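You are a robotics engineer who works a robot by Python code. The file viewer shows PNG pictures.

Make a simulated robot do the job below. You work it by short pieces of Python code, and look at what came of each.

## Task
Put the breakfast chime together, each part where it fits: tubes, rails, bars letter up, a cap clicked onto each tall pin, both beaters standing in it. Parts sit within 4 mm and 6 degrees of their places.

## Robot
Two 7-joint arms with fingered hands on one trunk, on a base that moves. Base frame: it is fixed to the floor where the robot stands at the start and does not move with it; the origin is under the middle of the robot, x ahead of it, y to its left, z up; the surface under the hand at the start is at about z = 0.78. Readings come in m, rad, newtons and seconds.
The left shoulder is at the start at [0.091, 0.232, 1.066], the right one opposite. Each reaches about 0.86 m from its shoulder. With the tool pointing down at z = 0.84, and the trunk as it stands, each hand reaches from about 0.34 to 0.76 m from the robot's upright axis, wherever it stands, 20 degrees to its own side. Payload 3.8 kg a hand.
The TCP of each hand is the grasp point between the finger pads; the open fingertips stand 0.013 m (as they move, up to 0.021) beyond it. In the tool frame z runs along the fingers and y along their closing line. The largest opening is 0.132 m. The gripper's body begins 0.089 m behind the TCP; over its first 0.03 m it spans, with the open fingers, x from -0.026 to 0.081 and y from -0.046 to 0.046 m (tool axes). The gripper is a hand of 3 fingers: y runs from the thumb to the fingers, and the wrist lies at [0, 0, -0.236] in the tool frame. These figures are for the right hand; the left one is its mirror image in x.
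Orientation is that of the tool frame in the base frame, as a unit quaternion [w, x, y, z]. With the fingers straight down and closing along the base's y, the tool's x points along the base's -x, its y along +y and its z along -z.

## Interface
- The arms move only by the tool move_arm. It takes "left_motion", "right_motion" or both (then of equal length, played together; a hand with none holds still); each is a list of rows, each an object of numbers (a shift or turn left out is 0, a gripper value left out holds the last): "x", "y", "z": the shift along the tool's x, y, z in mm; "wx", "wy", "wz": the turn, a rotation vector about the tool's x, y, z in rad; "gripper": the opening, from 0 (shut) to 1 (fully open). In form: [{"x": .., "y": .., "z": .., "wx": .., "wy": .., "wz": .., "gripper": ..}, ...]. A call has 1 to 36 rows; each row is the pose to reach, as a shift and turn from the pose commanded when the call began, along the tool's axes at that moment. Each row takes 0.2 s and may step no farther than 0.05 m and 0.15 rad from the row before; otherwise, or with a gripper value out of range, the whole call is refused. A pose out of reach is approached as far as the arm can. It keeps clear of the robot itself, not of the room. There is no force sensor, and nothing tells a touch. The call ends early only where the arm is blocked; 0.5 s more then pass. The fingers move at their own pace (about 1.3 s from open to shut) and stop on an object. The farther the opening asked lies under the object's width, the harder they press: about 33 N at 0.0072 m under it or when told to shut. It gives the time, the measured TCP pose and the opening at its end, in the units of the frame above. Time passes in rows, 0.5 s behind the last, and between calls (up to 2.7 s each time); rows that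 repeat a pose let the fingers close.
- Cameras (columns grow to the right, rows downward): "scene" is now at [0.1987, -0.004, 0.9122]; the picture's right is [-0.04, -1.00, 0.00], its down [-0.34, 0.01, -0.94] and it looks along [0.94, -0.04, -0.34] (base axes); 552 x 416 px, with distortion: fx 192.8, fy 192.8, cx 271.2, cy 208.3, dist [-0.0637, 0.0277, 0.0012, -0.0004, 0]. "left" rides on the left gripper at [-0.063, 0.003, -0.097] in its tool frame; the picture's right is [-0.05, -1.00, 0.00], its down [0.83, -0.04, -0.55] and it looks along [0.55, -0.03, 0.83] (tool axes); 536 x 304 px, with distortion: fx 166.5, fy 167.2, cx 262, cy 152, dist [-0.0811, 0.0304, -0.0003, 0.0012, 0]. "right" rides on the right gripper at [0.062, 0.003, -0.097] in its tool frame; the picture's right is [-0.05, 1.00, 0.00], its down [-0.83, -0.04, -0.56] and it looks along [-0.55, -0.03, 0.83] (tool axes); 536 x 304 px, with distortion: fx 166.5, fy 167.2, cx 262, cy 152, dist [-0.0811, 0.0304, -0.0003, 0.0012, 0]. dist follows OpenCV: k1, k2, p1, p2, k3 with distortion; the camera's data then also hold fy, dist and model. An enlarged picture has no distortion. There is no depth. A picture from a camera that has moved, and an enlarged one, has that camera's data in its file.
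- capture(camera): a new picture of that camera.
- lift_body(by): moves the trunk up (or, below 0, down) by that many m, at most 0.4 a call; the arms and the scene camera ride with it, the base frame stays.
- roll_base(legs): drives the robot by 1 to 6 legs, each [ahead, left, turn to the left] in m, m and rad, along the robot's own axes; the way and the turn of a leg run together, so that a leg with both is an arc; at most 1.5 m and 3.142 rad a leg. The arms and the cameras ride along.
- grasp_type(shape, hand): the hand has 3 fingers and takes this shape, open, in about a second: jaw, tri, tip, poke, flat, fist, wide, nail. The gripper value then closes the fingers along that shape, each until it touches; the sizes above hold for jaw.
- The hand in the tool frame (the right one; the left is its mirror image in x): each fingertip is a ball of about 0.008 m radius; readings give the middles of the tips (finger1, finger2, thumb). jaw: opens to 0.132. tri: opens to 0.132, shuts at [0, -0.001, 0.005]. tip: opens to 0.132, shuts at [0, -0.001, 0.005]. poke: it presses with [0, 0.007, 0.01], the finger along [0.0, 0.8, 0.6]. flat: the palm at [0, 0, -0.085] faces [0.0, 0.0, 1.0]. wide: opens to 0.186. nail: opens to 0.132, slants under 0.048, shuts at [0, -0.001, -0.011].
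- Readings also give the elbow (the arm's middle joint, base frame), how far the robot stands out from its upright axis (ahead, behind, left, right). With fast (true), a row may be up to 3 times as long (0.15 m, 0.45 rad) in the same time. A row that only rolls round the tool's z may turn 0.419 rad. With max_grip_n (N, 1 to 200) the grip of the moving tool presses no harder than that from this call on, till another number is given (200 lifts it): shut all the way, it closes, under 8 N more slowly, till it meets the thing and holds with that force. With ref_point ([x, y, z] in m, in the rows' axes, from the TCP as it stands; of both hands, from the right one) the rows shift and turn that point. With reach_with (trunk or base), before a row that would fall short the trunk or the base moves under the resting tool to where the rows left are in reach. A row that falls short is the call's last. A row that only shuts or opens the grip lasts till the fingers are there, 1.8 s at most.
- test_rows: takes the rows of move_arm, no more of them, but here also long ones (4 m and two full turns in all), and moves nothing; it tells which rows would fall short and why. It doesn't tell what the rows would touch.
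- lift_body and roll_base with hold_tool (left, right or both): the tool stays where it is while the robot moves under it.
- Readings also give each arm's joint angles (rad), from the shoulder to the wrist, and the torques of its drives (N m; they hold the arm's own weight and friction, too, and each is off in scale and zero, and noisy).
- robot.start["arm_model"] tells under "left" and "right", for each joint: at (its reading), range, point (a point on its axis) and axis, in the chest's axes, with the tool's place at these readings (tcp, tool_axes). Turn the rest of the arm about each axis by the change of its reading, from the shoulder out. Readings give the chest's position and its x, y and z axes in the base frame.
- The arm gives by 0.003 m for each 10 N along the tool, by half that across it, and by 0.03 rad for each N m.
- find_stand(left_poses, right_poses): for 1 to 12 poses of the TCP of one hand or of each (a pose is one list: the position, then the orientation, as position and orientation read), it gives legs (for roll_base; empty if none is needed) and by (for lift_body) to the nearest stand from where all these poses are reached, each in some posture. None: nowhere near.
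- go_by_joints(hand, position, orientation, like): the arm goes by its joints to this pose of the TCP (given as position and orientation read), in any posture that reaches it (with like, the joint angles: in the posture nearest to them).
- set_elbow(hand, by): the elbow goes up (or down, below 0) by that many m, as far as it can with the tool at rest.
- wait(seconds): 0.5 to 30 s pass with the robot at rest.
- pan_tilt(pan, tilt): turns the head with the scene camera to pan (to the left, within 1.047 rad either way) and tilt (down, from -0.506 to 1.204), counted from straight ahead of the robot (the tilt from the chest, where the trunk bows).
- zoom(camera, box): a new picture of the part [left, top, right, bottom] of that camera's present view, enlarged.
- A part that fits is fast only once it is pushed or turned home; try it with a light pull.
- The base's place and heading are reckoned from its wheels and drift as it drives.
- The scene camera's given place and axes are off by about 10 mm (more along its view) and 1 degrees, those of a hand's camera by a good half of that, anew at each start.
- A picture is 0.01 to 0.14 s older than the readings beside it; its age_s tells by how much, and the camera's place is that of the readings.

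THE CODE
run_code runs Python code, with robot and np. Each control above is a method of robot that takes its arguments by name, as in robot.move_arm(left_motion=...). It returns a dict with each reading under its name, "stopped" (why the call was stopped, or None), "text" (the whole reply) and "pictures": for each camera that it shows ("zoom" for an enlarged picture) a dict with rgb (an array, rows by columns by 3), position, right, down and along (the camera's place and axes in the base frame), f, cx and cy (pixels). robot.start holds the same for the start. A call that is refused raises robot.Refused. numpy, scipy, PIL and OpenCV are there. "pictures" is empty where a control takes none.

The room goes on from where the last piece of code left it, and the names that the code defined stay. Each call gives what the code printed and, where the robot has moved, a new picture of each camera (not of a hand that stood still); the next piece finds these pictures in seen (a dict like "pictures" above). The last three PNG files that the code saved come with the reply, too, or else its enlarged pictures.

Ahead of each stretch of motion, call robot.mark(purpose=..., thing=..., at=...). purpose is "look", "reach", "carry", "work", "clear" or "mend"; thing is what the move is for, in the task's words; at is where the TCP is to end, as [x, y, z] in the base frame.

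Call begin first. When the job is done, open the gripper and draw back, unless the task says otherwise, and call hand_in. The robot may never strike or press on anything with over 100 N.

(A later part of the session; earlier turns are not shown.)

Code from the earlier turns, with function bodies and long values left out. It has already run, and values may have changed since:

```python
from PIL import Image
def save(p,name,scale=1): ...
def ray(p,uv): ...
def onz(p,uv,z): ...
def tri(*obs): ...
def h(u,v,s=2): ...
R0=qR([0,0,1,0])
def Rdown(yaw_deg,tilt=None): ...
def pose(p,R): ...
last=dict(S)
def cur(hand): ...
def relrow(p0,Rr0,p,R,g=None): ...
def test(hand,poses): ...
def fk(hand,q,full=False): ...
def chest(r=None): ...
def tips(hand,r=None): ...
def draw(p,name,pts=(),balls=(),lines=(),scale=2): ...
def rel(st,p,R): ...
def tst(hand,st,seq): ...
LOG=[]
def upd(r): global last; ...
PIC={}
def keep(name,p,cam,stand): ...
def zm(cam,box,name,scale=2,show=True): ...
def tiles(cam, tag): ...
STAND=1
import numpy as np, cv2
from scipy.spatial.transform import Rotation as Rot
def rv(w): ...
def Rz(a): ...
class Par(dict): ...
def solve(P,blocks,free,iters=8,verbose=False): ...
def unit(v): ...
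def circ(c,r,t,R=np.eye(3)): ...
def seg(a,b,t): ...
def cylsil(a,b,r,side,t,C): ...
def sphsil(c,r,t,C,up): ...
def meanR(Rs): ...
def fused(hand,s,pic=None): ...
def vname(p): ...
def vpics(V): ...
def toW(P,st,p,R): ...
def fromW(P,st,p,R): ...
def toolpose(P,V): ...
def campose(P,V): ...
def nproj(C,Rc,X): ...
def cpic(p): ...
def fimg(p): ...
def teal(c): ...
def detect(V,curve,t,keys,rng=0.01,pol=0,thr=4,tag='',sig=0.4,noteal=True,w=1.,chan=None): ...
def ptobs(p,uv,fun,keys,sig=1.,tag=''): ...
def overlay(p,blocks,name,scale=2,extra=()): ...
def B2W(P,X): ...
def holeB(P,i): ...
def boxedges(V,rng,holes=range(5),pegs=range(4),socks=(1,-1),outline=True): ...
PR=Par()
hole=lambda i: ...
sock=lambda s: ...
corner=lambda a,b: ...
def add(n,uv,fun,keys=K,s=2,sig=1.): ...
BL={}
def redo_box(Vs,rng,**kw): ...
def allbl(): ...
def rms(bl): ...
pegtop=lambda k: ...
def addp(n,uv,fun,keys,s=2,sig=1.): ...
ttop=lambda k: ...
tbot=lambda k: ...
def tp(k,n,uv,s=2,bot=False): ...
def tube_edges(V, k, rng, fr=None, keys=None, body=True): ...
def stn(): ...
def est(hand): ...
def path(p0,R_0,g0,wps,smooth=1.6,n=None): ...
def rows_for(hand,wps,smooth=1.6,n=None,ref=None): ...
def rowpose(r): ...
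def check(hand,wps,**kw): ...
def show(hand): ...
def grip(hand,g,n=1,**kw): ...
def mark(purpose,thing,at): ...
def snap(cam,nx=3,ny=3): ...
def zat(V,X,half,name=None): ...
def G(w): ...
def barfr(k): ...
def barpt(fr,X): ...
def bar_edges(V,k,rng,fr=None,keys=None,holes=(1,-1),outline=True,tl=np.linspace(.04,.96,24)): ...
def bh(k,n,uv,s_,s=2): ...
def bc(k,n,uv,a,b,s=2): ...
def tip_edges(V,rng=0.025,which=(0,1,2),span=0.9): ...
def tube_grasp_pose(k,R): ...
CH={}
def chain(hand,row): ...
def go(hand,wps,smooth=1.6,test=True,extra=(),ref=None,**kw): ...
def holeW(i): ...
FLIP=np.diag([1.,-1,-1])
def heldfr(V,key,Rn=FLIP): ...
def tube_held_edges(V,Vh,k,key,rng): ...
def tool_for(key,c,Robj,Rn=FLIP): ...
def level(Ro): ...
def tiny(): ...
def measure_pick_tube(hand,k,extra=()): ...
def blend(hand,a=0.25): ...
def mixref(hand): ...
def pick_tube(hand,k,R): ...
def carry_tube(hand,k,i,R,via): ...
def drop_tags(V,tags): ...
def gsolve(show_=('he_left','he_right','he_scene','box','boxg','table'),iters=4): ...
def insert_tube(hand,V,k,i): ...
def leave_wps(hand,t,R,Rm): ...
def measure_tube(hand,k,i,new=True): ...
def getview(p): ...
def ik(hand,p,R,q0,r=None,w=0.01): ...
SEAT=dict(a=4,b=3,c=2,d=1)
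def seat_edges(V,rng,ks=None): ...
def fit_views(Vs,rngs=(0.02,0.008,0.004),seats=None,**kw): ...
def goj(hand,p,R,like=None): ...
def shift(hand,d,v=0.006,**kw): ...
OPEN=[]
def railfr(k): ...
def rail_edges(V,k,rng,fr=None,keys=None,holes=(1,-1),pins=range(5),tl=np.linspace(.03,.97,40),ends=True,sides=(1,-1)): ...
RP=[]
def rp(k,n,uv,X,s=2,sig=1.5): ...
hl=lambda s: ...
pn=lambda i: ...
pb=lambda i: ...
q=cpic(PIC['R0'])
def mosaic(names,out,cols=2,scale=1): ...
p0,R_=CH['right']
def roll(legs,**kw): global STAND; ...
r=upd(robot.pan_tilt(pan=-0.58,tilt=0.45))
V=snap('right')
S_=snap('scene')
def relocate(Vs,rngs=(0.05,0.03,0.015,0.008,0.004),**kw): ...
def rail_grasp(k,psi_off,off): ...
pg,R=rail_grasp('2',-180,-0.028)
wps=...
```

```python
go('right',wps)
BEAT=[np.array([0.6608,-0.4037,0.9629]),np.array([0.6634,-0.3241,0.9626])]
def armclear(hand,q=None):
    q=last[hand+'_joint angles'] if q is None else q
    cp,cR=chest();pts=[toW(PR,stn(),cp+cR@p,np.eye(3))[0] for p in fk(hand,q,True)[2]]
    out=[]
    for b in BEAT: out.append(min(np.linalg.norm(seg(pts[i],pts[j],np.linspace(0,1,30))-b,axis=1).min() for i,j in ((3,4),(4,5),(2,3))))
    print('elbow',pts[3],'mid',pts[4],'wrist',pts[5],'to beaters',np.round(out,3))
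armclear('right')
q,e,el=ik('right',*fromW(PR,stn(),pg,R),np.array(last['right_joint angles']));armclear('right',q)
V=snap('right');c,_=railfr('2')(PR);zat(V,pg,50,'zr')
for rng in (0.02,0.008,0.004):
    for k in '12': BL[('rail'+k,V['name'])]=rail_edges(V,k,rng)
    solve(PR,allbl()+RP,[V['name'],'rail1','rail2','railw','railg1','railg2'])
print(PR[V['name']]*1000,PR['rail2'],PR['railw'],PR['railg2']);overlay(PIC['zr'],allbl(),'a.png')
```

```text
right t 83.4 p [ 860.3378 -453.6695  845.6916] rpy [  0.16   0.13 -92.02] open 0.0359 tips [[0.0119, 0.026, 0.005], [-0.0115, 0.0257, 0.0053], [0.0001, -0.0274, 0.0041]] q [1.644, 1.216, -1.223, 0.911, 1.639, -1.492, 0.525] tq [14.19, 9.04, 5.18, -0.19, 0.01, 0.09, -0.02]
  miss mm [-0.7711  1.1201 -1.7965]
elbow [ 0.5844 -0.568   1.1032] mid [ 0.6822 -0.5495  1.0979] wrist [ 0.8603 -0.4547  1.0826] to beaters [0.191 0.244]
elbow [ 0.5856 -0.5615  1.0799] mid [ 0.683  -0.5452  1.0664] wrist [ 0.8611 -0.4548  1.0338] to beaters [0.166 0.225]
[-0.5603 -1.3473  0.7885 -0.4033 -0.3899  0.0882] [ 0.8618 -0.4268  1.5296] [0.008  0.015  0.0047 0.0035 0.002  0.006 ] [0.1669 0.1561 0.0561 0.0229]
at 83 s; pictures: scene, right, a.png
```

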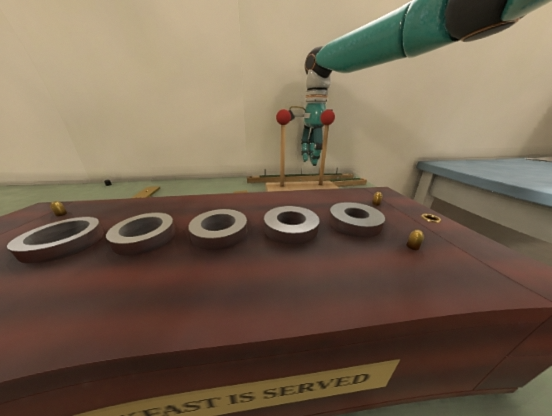

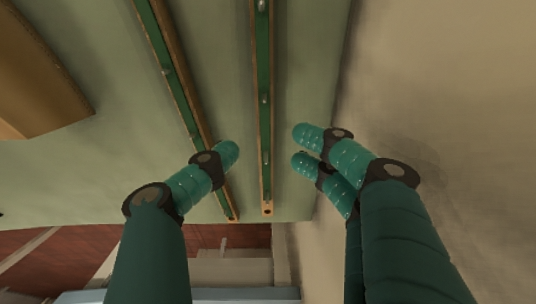

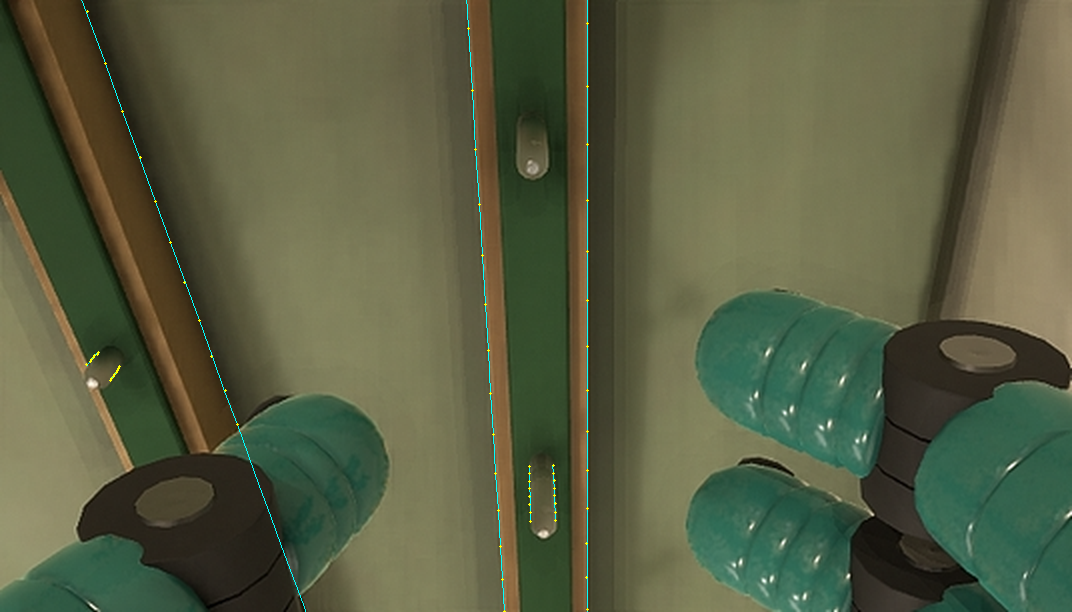

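```python
BL[('tips',V['name'])]=tip_edges(V,0.012)
pg,R=rail_grasp('2',-180,-0.028);blend('right',0.5)
go('right',[(pg+[0,0,0.02],R,G(0.03),0.02),(pg,R,G(0.028),0.012)],ref=mixref('right'))
grip('right',0,max_grip_n=20)
V=snap('right',1,1);zat(V,pg,50,'g');save(PIC['g'],'a.png',2)
```

```text
est-chain mm [-0.7804  0.0883 -0.8764] deg [ 0.0669 -0.1985  0.3455]
right t 84.7 p [ 861.0972 -454.1884  798.1225] rpy [  0.06   0.08 -92.51] open 0.0265 tips [[0.0122, 0.0216, 0.0055], [-0.0111, 0.022, 0.0057], [-0.0007, -0.023, 0.0041]] q [1.567, 1.168, -1.216, 0.869, 1.627, -1.415, 0.515] tq [14.44, 9.36, 5.25, 0.21, 0.0, 0.08, 0.02]
  miss mm [-0.0801  0.5878  0.6344]
right t 86.0 p [ 861.0972 -454.1884  798.1225] rpy [  0.06   0.08 -92.57] open 0.0114 tips [[0.0114, 0.0136, 0.005], [-0.0113, 0.0129, 0.0049], [0.0003, -0.0137, 0.0037]] q [1.567, 1.168, -1.216, 0.869, 1.627, -1.415, 0.517] tq [14.55, 9.0, 5.33, -0.15, 0.04, 0.02, 0.01]
at 86 s; pictures: scene, right, a.png
```

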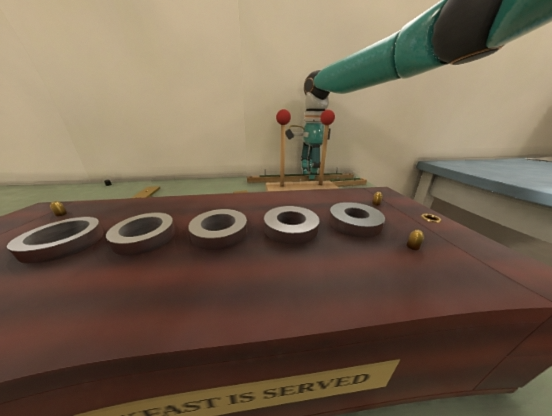

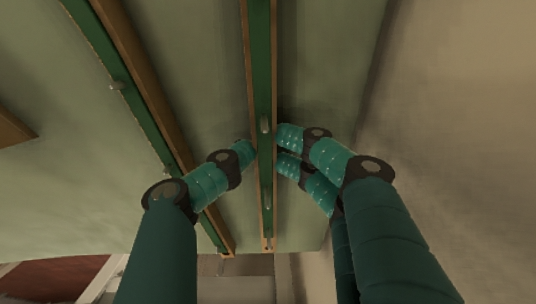

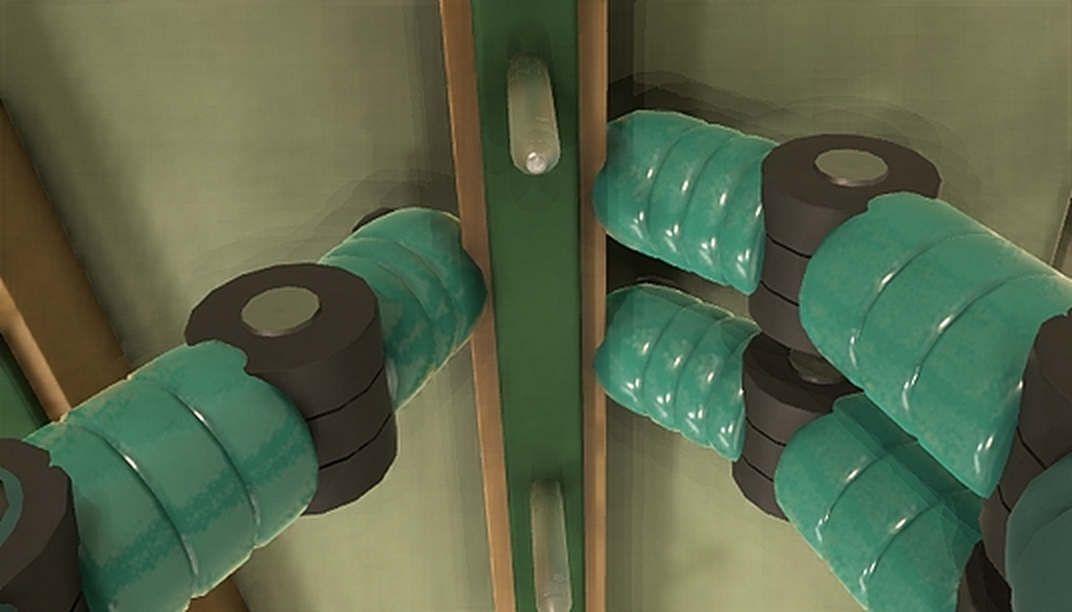

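```python
def rail_target(k):
    pg_=PR['pegs'].reshape(4,2);a,b=(pg_[0],pg_[1]) if k=='2' else (pg_[2],pg_[3])
    c=B2W(PR,[*(a+b)/2,PR['railw'][1]]);d=a-b
    return c,Rz(np.arctan2(d[1],d[0])+PR['box'][3])
p0,R_=CH['right'];mark('carry','rail with the tall pins',rail_target('2')[0]+[0,-0.028,0])
go('right',[(p0+[0,0,0.03],R_,None,0.015),(p0+[-0.005,0,0.12],R_,None,0.035),([0.80,-0.45,1.02],R_,None,0.04)],ref=CH['right'])
def held_init(key,hand,c,Ro,Rn,sig=(.004,.002,.002,.05,.05,.03)):
    p,R=est(hand);PR.add(key,np.r_[R.T@(c-p),Rot.from_matrix(R.T@Ro@Rn.T).as_rotvec()],sig)
key='held_rail2';RN={key:FLIP}
PR.add(key,[0.028,-0.0003,0.0012,0,0,0],(.003,.002,.002,.05,.05,.03))
V=snap('right');S_=snap('scene');fr=heldfr(V,key);c,Ro=fr(PR);print(c,Ro[:,0])
zat(S_,c,70,'zs');
def rail_lines(k,fr):
    c,R=fr(PR);g=PR['railg'+k];w=PR['railw'];f=lambda x,y,z:c+R@np.array([x,y,z]);L=[]
    for z in (0,-w[1]): L.append(np.array([f(g[0],w[0],z),f(g[0],-w[0],z),f(-g[0],-w[0],z),f(-g[0],w[0],z),f(g[0],w[0],z)]))
    for i in range(5): L.append(np.array([f((i-2)*g[2],0,w[3]),f((i-2)*g[2],0,g[3])]))
    return L
overlay(PIC['zs'],[],'a.png',extra=rail_lines('2',fr))
```

```text
right t 88.4 p [ 801.3941 -450.2726 1022.3808] rpy [ -0.23   0.03 -92.64] open 0.0115 tips [[0.0114, 0.0136, 0.005], [-0.0113, 0.0129, 0.0049], [0.0003, -0.0137, 0.0037]] q [1.897, 1.417, -1.152, 1.201, 1.691, -1.833, 0.719] tq [13.09, 4.43, 6.44, -0.44, 0.12, -0.01, -0.08]
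  miss mm [ 1.3941 -0.2726  2.3808]
[ 0.8028 -0.4218  1.021 ] [0.0459 0.9989 0.    ]
at 88 s; pictures: scene, right, a.png
```

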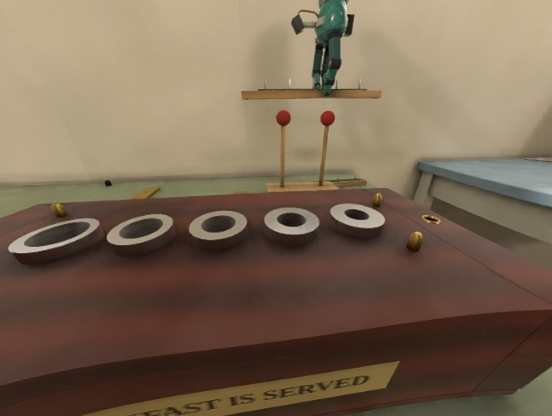

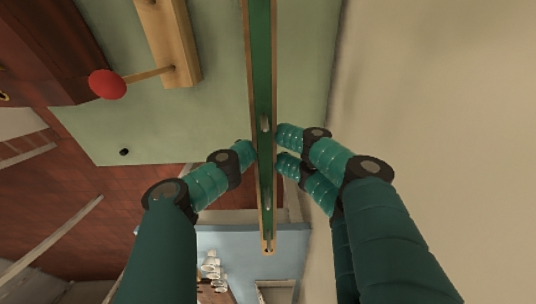

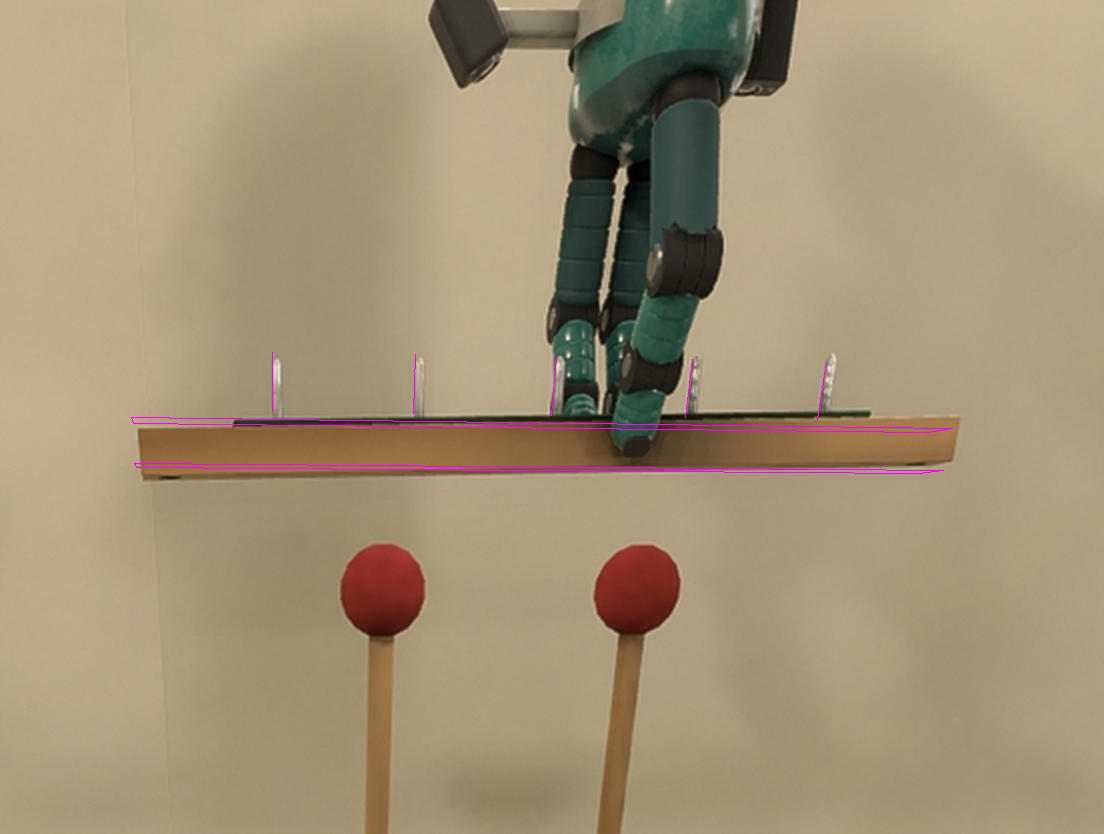

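```python
def height_at(p,uv,xy):
    o,d=ray(cpic(p),uv);t=(np.array(xy)-o[:2])@d[:2]/(d[:2]@d[:2]);return (o+t*d)[2]
pk=B2W(PR,[*PR['pegs'][:2],0]);print('peg top',height_at(PIC['S1_11'],h(271,584),pk[:2])-pk[2],'shoulder',height_at(PIC['S1_11'],h(277,608),pk[:2])-pk[2])
def rail_side_edges(V,k,rng,fr,keys,pins=range(5),tl=np.linspace(.02,.98,50)):
    g='railg'+k;keys=list(keys)+[g,'railw'];bl=[]
    pt=lambda P,x,y,z=0:(lambda c,R:c+R@np.array([x,y,z]))(*fr(P))
    C,_=campose(PR,V);c,R=fr(PR);Cb=R.T@(C-c);s=np.sign(Cb[1]);sb=s if Cb[2]>-PR['railw'][1] else -s
    bl.append(detect(V,lambda P,t,C:seg(pt(P,-P[g][0],sb*P['railw'][0],-P['railw'][1]),pt(P,P[g][0],sb*P['railw'][0],-P['railw'][1]),t),tl,keys,rng,tag='bottom',thr=3,w=2))
    for e in (1,-1):
        bl.append(detect(V,lambda P,t,C,e=e:seg(pt(P,e*P[g][0],s*P['railw'][0],-P['railw'][1]),pt(P,e*P[g][0],s*P['railw'][0],0),t),np.linspace(.15,.85,8),keys,rng,tag='end',thr=3))
        if Cb[2]>0.2*np.hypot(Cb[0]-e*PR[g][1],Cb[1]):
            bl.append(detect(V,lambda P,t,C,e=e:circ(pt(P,e*P[g][1],0),P['railw'][2],t,fr(P)[1]),np.linspace(0,2*np.pi,24),keys,min(rng,.005),pol=-1,tag='hole',thr=6))
    for i in pins:
        for sd in (1,-1):
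            bl.append(detect(V,lambda P,t,C,sd=sd,i=i:cylsil(pt(P,(i-2)*P[g][2],0,P['railw'][3]+0.001),pt(P,(i-2)*P[g][2],0,P[g][3]-0.003),P['railw'][4],sd,t,C),np.linspace(0,1,8),keys,min(rng,.005),tag='pin',thr=4,w=.6))
    return bl
keys=[key]+V['keys']
pts=[addp('zs',(138,429),barpt(fr,lambda P:[P['railg2'][0],0.008,0]),keys),addp('zs',(960,417),barpt(fr,lambda P:[-P['railg2'][0],0.008,0]),keys)]
zat(V,c-Ro[:,0]*0.12,26,'zr1');zat(V,c-Ro[:,0]*0.02,40,'zr2')
solve(PR,pts,[key]);print(PR[key]*1000)
for rng in (0.015,0.008,0.004):
    BL[(key,V['name'])]=rail_edges(V,'2',rng,fr,keys,holes=(-1,),pins=(0,1,2));solve(PR,pts+BL[(key,V['name'])],[key,V['name']])
print(PR[key]*1000,rms(BL[(key,V['name'])]));overlay(PIC['zr1'],allbl(),'a.png');overlay(PIC['zr2'],allbl(),'b.png',scale=1)
ct,Rt=rail_target('2');p1,R1=tool_for(key,ct+[0,0,0.024],Rt);print(p1,Rot.from_matrix(R1@R0.T).as_euler('xyz',degrees=True))
wps=[([0.60,-0.34,1.025],None,None,0.04),(p1+[0.02,-0.01,0.08],R1,None,0.04),(p1+[0,0,0.03],R1,None,0.03),(p1,R1,None,0.015)]
print(check('right',wps+[(p1-[0,0,0.024],R1,None,0.01)]))
```

```text
peg top 0.013169526985725266 shoulder 0.009850446525752954
[ 26.0282  -0.3754   1.1021   0.3228 -22.0815   3.5486]
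[ 28.2002  -0.2752   0.7498  35.9103 -20.0441   1.2555] (118, 0.48, 0.05)
[ 0.4794 -0.2573  0.9203] [  2.0585   1.1469 -94.3014]
(17, 'every row is in reach')
at 88 s; pictures: scene, a.png, b.png
```

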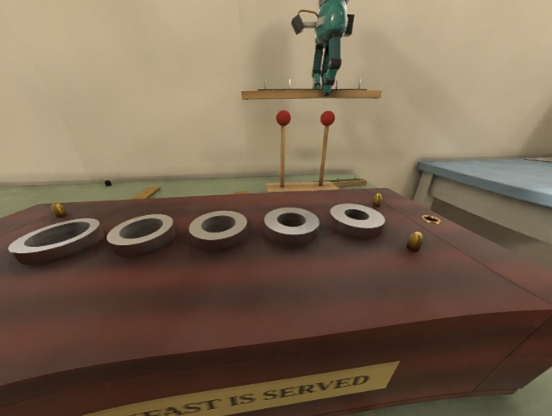

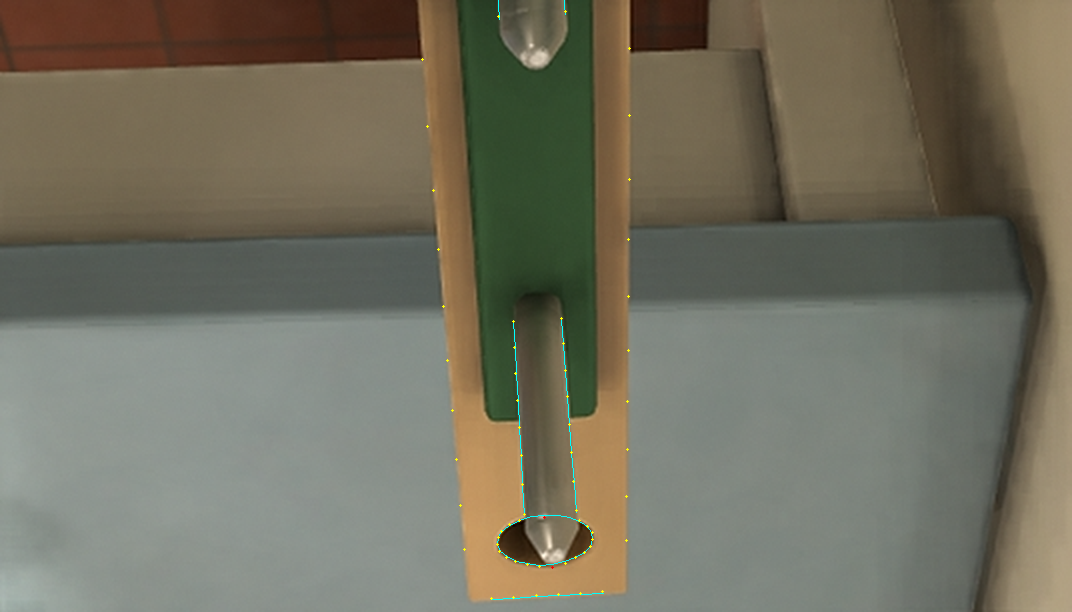

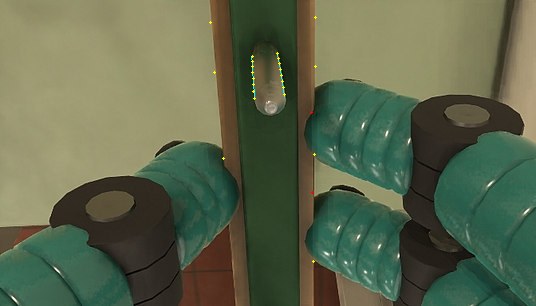

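```python
PR['pegg'][1]=0.013;PR.prior['pegg'][0][1]=0.013
go('right',wps,ref=CH['right'])
def measure_rail(hand,k,far,pins,spins=range(5),pegs=range(4),seats=None):
    V=snap(hand);S_=snap('scene');key='held_rail%s_%d'%(k,len(LOG));prev=HK['rail'+k];PR.add(key,PR[prev],(.001,.0005,.001,.02,.01,.01));HK['rail'+k]=key
    fr=heldfr(V,key,RN['held_rail'+k]);keys=[key]+V['keys'];c,Ro=fr(PR);g=PR['railg'+k];L=len(LOG)
    zat(V,c+Ro[:,0]*far*0.13,26,'zr1_%d'%L);zat(V,c+Ro[:,0]*far*0.02,40,'zr2_%d'%L)
    for e,nm in ((1,'zl'),(-1,'zr')): zat(S_,c+Ro[:,0]*e*(g[1]-0.012)-[0,0,0.015],36,nm+'_%d'%L)
    fit_views([V,S_],pegs=pegs,seats=seats)
    for rng in (0.012,0.006,0.004):
        BL[(key,V['name'])]=rail_edges(V,k,rng,fr,keys,holes=(far,),pins=pins);solve(PR,BL[(key,V['name'])],[key])
    rail_report(k,fr,'hand only')
    for rng in (0.012,0.006,0.004):
        BL[(key,S_['name'])]=rail_side_edges(S_,k,rng,fr,keys,pins=spins);solve(PR,allbl(),[key,V['name'],S_['name']])
    rail_report(k,fr,'both');print(PR[key]*1000,rms(BL[(key,V['name'])]),rms(BL[(key,S_['name'])]))
    overlay(PIC['zl_%d'%L],allbl(),'a.png',1);overlay(PIC['zr_%d'%L],allbl(),'b.png',1);overlay(PIC['zr1_%d'%L],allbl(),'c.png',1)
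    return V,S_,fr
def rail_report(k,fr,tag):
    c,Ro=fr(PR);ct,Rt=rail_target(k);g=PR['railg'+k];hb=lambda c,R,e:c+R@np.array([e*g[1],0,-PR['railw'][1]])
    print(tag,'left hole',(hb(c,Ro,1)-hb(ct,Rt,1))*1000,'right hole',(hb(c,Ro,-1)-hb(ct,Rt,-1))*1000,'rot deg',np.degrees(Rot.from_matrix(Ro@Rt.T).as_rotvec()))
HK={'rail2':'held_rail2'}
V,S_,fr=measure_rail('right','2',-1,(0,1,2),pegs=(1,2,3,0));blend('right')
```

```text
right t 91.8 p [ 479.0424 -255.1008  920.3386] rpy [  1.86   1.32 -94.55] open 0.0114 tips [[0.0114, 0.0136, 0.005], [-0.0113, 0.0129, 0.0049], [0.0003, -0.0137, 0.0037]] q [1.929, 1.18, -1.211, 2.391, 1.728, -1.536, 2.152] tq [11.21, 3.45, 5.75, -0.64, -0.02, 0.09, 0.03]
  miss mm [-0.3369  2.2191  0.0054]
v_right_43 (324, 0.46, 0.04) [ 0.0637 -0.4968  0.9352 -0.0639 -0.5899  0.5382]
v_scene_43 (547, 0.4, 0.05) [ 0.217   0.5279 -0.1105 -0.167  -0.947   0.7252]
hand only left hole [ 0.5611  2.2502 23.6948] right hole [ 0.1451  2.2839 24.643 ] rot deg [-0.1841 -0.124  -0.0764]
both left hole [ 0.9571  2.0053 23.3188] right hole [ 0.1967  2.0667 24.4586] rot deg [-0.2259 -0.2061 -0.1396]
[ 28.6021  -0.2742   1.3705  27.803  -26.4293  -0.4722] (96, 0.62, 0.02) (143, 0.6, 0.2)
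  est-chain mm [0.3585 1.6892 0.4204] deg [ 0.1766  0.2294 -0.2275]
at 92 s; pictures: scene, right, a.png, b.png, c.png
```

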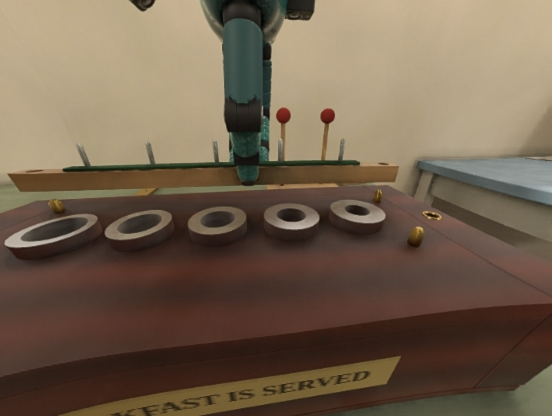

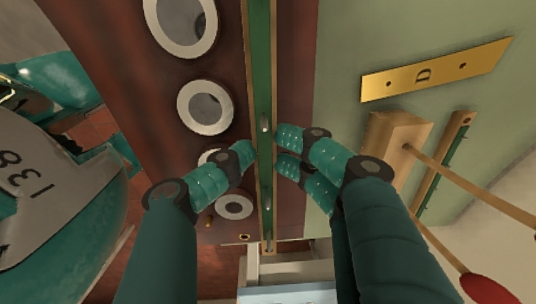

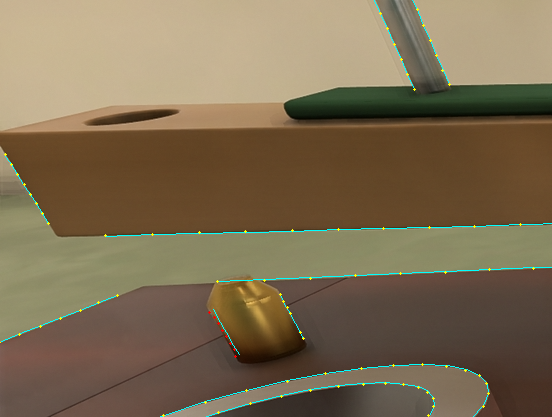

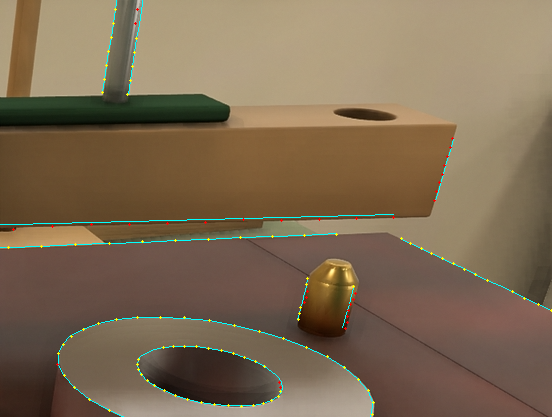

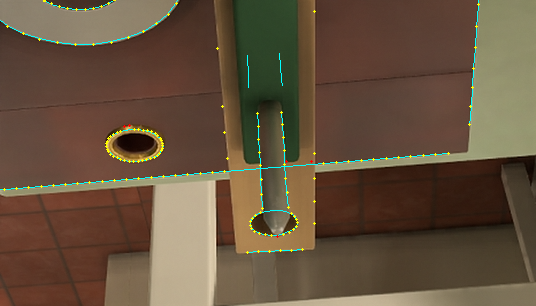

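```python
solve(PR,allbl()+RP,['railw','railg2','rail2','rail1',HK['rail2'],'held_rail2',V['name'],S_['name']]);print(PR['railw']*1000,PR['railg2']*1000);rail_report('2',fr,'refit')
def rail_move(hand,k,fr,hgt,v=0.006,gain=1.,rot=True,**kw):
    c,Ro=fr(PR);ct,Rt=rail_target(k);p,R=est(hand)
    w=Rot.from_matrix(Rt@Ro.T).as_rotvec()*([0.7,0.5,1] if rot else [0,0,1]);dR=rv(w)
    hb=c-Ro[:,2]*PR['railw'][1];tg=ct-Rt[:,2]*PR['railw'][1]+[0,0,hgt];d=tg-hb;d[:2]*=gain
    return go(hand,[(hb+d+dR@(p-hb),dR@R,None,v)],**kw)
rail_move('right','2',fr,0.0155,gain=0.9)
V,S_,fr=measure_rail('right','2',-1,(0,1,2));blend('right')
```

```text
[ 7.9745 15.0384  4.6773  3.4595  1.9759  6.    ] [166.7317 156.0765  56.0631  22.8919]
refit left hole [ 0.7751  1.9902 23.3732] right hole [ 0.174   2.0388 24.4251] rot deg [-0.205  -0.1452 -0.1104]
right t 93.1 p [ 478.787  -257.9596  912.3942] rpy [  1.81   1.3  -94.54] open 0.0114 tips [[0.0114, 0.0136, 0.005], [-0.0113, 0.0129, 0.0049], [0.0003, -0.0137, 0.0037]] q [1.909, 1.183, -1.222, 2.403, 1.703, -1.525, 2.155] tq [11.65, 3.04, 5.7, -1.26, -0.01, -0.04, -0.04]
  miss mm [-0.5714 -0.4751  0.1169]
v_right_44 (319, 0.53, 0.04) [-0.8166 -1.2757 -0.0432 -0.0028 -1.7899  0.9433]
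v_scene_44 (506, 0.5, 0.05) [ 0.1784  0.6083 -0.0507 -0.1037 -0.7005  0.7153]
hand only left hole [-0.589  -0.1912 14.876 ] right hole [-0.7912 -0.1733 16.0809] rot deg [-0.2351 -0.1724 -0.0369]
both left hole [-0.5143 -0.93   14.6002] right hole [-0.8303 -0.9037 15.6674] rot deg [-0.2064 -0.1288 -0.058 ]
[ 28.6017  -0.3439   1.3467  30.2655 -26.4036  -0.9269] (101, 0.51, 0.01) (168, 0.46, 0.15)
  est-chain mm [-0.5401  0.1783  0.0735] deg [-0.0033  0.0362 -0.227 ]
at 93 s; pictures: scene, right, a.png, b.png, c.png
```

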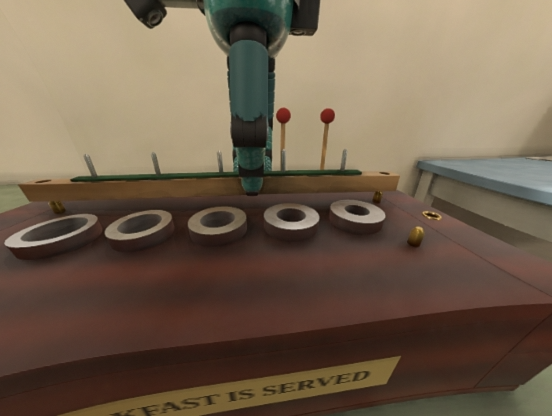

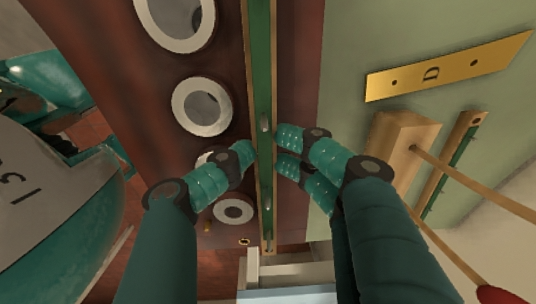

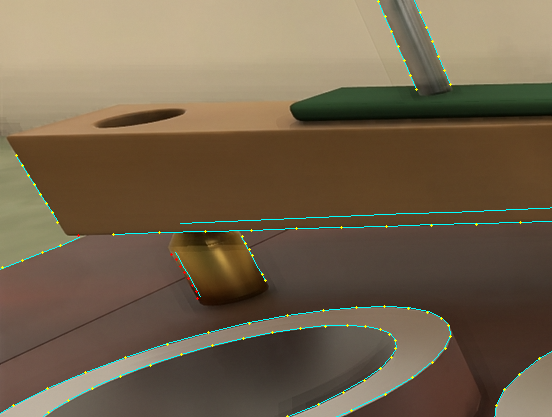

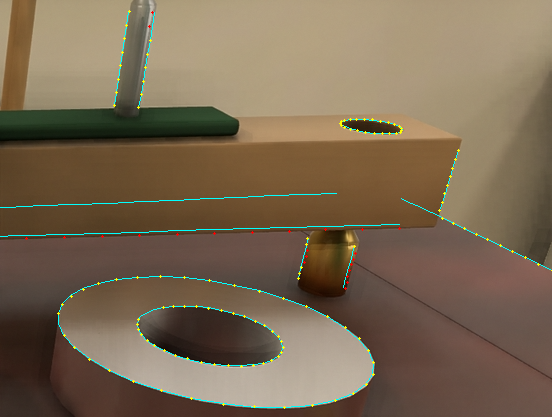

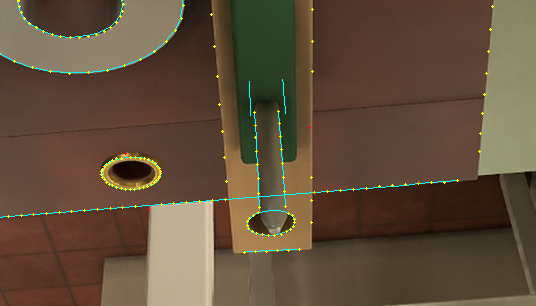

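```python
p,R=est('right')
go('right',[(p+[0.0006,0.0006,-0.003],R,None,0.003),(p+[0.0006,0.0007,-0.0155],R,None,0.005)])
V,S_,fr=measure_rail('right','2',-1,(0,1,2),pegs=(2,3))
```

```text
right t 94.5 p [ 480.5898 -257.0153  897.5425] rpy [  1.78   1.29 -94.62] open 0.0114 tips [[0.0113, 0.0123, 0.0051], [-0.0113, 0.0129, 0.0049], [0.0003, -0.0137, 0.0037]] q [1.878, 1.173, -1.243, 2.403, 1.656, -1.511, 2.159] tq [10.7, 3.77, 5.5, -0.31, -0.16, 0.06, -0.02]
  miss mm [1.3846 0.8796 0.9956]
v_right_45 (319, 0.58, 0.02) [-0.7828 -0.6364  0.7463  0.1414 -1.3485  0.9067]
v_scene_45 (526, 0.59, 0.06) [ 0.2381  0.6023  0.0069 -0.098  -0.1134  0.4313]
hand only left hole [0.4562 1.1446 0.5572] right hole [0.528  1.1433 2.1796] rot deg [-0.3046 -0.077   0.0134]
both left hole [0.577  0.3371 1.4136] right hole [0.4467 0.3474 1.7718] rot deg [-0.0762 -0.1326 -0.0239]
[ 28.5873  -0.4904   0.8865  30.0087 -23.7574  -2.5174] (104, 0.56, 0.0) (182, 0.62, 0.24)
at 95 s; pictures: scene, right, a.png, b.png, c.png
```

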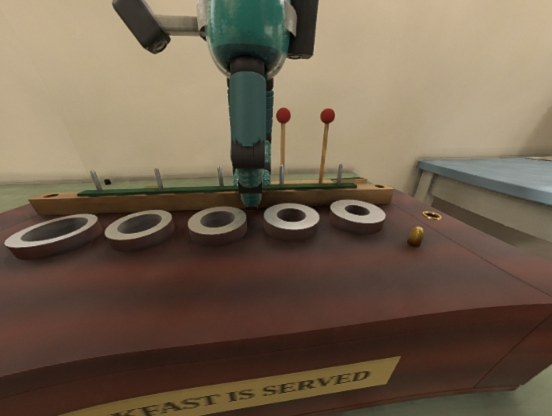

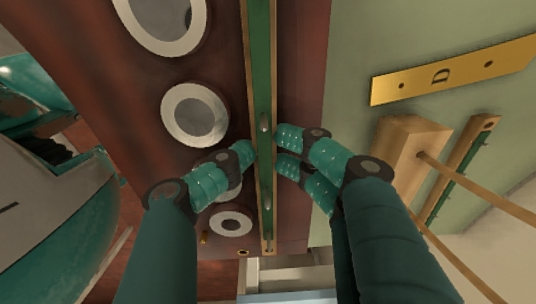

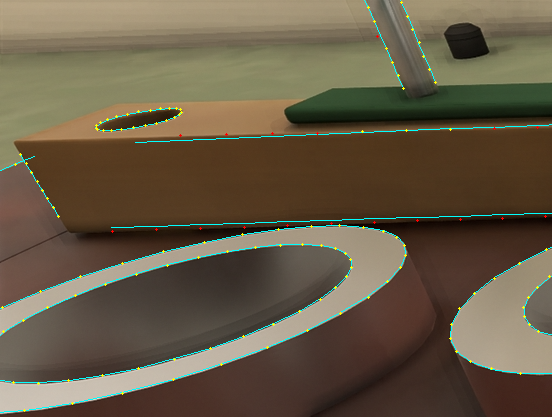

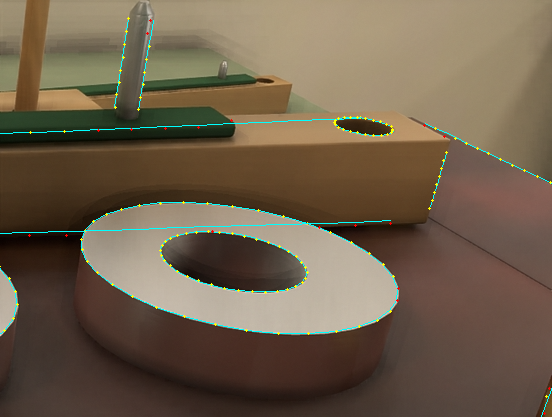

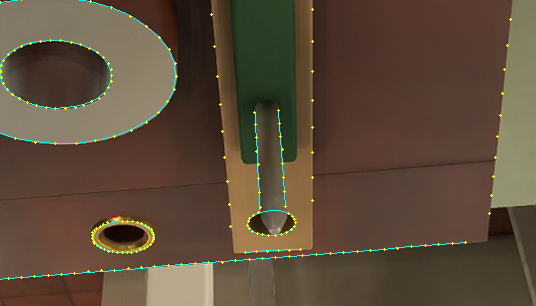

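```python
mark('work','rail with the tall pins',est('right')[0]-[0,0,0.0015])
shift('right',[-0.0003,-0.0003,-0.0022],v=0.003)
mark('clear','rail with the tall pins',est('right')[0]+[0,0,0.05]);grip('right',G(0.023))
pg,R=rail_grasp('1',0,-0.028);print(pg,Rot.from_matrix(R@R0.T).as_euler('xyz',degrees=True))
p0,R_=CH['right']
wps=[(p0+[0,0,0.05],R_,None,0.025),([0.53,-0.33,1.02],Rdown(-50),G(0.03),0.045),([0.66,-0.47,1.025],Rdown(30),None,0.045),([0.775,-0.485,0.98],Rdown(80),None,0.04),(pg+[0,0,0.11],R,None,0.04),(pg+[0,0,0.05],R,None,0.03)]
print(check('right',wps+[(pg,R,None,0.02)],ref=CH['right']));tiny()
```

```text
right t 95.3 p [ 480.3931 -257.3753  897.6409] rpy [  1.94   1.33 -94.63] open 0.0115 tips [[0.0113, 0.0123, 0.0051], [-0.0113, 0.0129, 0.0049], [0.0003, -0.0137, 0.0037]] q [1.876, 1.173, -1.243, 2.405, 1.651, -1.511, 2.161] tq [9.41, 3.05, 4.22, -0.03, -0.16, 0.21, 0.02]
  miss mm [0.7714 0.2806 1.7799]
right t 96.8 p [ 479.6452 -257.4929  895.6358] rpy [  1.81   1.26 -94.54] open 0.0215 tips [[0.0121, 0.0175, 0.0059], [-0.0118, 0.0181, 0.0055], [0.0007, -0.0205, 0.0041]] q [1.873, 1.171, -1.246, 2.407, 1.648, -1.51, 2.161] tq [10.87, 3.41, 5.64, -0.37, -0.03, 0.06, 0.0]
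[ 0.7945 -0.4853  0.7975] [ 0.      0.     94.2454]
(33, 'right hand would fall short: row 27, 28, 29, 30, 31, 32, 33 (row 27: joint 3, 7 at its end (1 is at the shoulder); short by 0.004 m and 0.646 rad; another posture of the arm reaches the last pose; with reach_with the robot looks for a place from which the rows are in reach)')
at 97 s; pictures: scene, right, t.png
```

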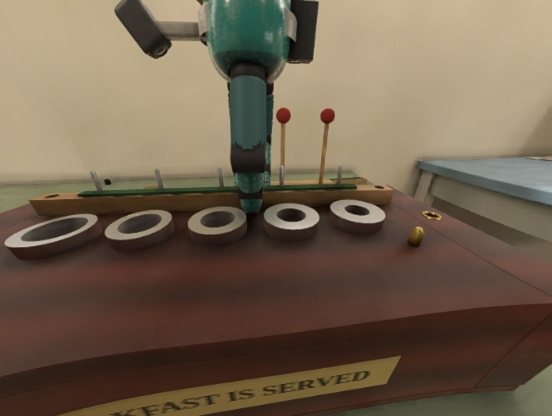

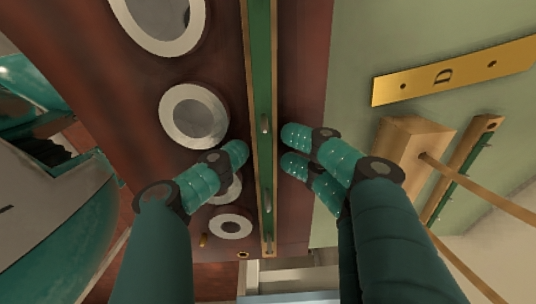

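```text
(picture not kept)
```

```python
def seatfr(key): return lambda P:(B2W(P,P[key][:3]),Rz(P['box'][3]+P[key][5])@rv([P[key][3],P[key][4],0]))
def addseat(k):
    ct,Rt=rail_target(k);b=PR['box'];PR.add('seatr'+k,np.r_[Rz(-b[3])@(ct-b[:3]),0,0,np.arctan2(Rt[1,0],Rt[0,0])-b[3]],[.001,.001,.002,.02,.01,.005]);print('nominal',PR['seatr'+k]*1000)
addseat('2');V=snap('right');S_=snap('scene');L=len(LOG);f2=seatfr('seatr2');c,Ro=f2(PR)
zat(V,c-Ro[:,0]*0.13,26,'zr1_%d'%L)
for e,nm in ((1,'zl'),(-1,'zr')): zat(S_,c+Ro[:,0]*e*0.144-[0,0,0.005],30,nm+'_%d'%L)
zat(S_,c+Ro[:,0]*0.03-[0,0,0.005],30,'zm_%d'%L)
fit_views([V,S_],pegs=(2,3))
def drop_far_edge(V): BL[('box',V['name'])]=[b for b in BL[('box',V['name'])] if b['tag']!='edge0']
drop_far_edge(S_)
for rng in (0.012,0.006,0.004):
    BL[('seatr2',V['name'])]=rail_edges(V,'2',rng,f2,['seatr2','box'],holes=(-1,),pins=(0,1,2))
    BL[('seatr2',S_['name'])]=rail_side_edges(S_,'2',rng,f2,['seatr2','box'])[1:]
    sd=solve(PR,allbl(),['seatr2',V['name'],S_['name']])
print(PR['seatr2']*1000,sd['seatr2']*1000)
overlay(PIC['zl_%d'%L],allbl(),'a.png',2,extra=[B2W(PR,PR['seatr2'][:3]*[1,1,0]+np.array([[0,0,0.]])+(Rz(PR['seatr2'][5])@np.array([[-.1667,.008,0],[.1667,.008,0]]).T).T)]);overlay(PIC['zr_%d'%L],[],'b.png',2,extra=[B2W(PR,PR['seatr2'][:3]*[1,1,0]+(Rz(PR['seatr2'][5])@np.array([[-.1667,.008,0],[.1667,.008,0]]).T).T)])
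for nm,w in dict(
 late=[(p0+[0,0,0.05],R_,None,0.025),([0.53,-0.33,1.02],Rdown(-85),G(0.03),0.045),([0.70,-0.48,1.025],Rdown(-40),None,0.045),([0.78,-0.485,0.96],Rdown(45),None,0.04),(pg+[0,0,0.08],R,None,0.04),(pg+[0,0,0.05],R,None,0.03)],
 early=[(p0+[0,0,0.05],R_,None,0.025),([0.50,-0.30,0.98],Rdown(-10),G(0.03),0.045),([0.56,-0.50,0.98],Rdown(80),None,0.045),([0.74,-0.52,0.94],R,None,0.04),(pg+[0,0,0.08],R,None,0.04),(pg+[0,0,0.05],R,None,0.03)],
 low=[(p0+[0,0,0.05],R_,None,0.025),([0.52,-0.38,0.96],Rdown(-50),G(0.03),0.045),([0.60,-0.53,0.94],Rdown(10),None,0.045),([0.74,-0.54,0.90],Rdown(70),None,0.04),(pg+[0,0,0.07],R,None,0.04),(pg+[0,0,0.05],R,None,0.03)]).items():
    print(nm,check('right',w+[(pg,R,None,0.02)],ref=CH['right']))
print(ik('right',*fromW(PR,stn(),pg,R),np.array([1.57,1.3,-1.2,1.2,1.63,-1.42,-2.6])))
```

```text
nominal [  42.8951    0.0406   15.0384    0.        0.     1521.563 ]
v_right_47 (320, 0.55, 0.01) [ 0.2801 -0.139  -0.3116  1.2464 -1.6826  0.5367]
v_scene_47 (534, 0.69, 0.08) [ 0.1372  0.6399 -0.0666 -0.3064 -1.1379  0.3772]
[  43.3618    0.3756   15.9681   -2.9496    0.0616 1521.1139] [0.015  0.018  0.0178 0.9208 0.1164 0.1562]
late (33, 'right hand would fall short: row 28, 29, 30, 31, 32, 33 (row 28: joint 3, 7 at its end (1 is at the shoulder); short by 0.002 m and 0.628 rad; another posture of the arm reaches the last pose; with reach_with the robot looks for a place from which the rows are in reach)')
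early (37, 'right hand would fall short: row 27, 28, 29, 30, 31, 32, 33, 34, 35, 36 (row 27: joint 2, 7 at its end (1 is at the shoulder); short by 0.004 m and 0.681 rad; another posture of the arm reaches the last pose; with reach_with the robot looks for a place from which the rows are in reach)')
low (32, 'right hand would fall short: row 27, 28, 29, 30, 31, 32 (row 27: joint 3, 7 at its end (1 is at the shoulder); short by 0.003 m and 0.698 rad; another posture of the arm reaches the last pose; with reach_with the robot looks for a place from which the rows are in reach)')
(array([ 1.4539,  1.4451, -1.2132,  1.347 ,  1.6642, -1.3314, -2.55  ]), np.float64(2.884238439968583e-06), array([ 0.5508, -0.6402,  1.1018]))
at 97 s; pictures: scene, a.png, b.png
```

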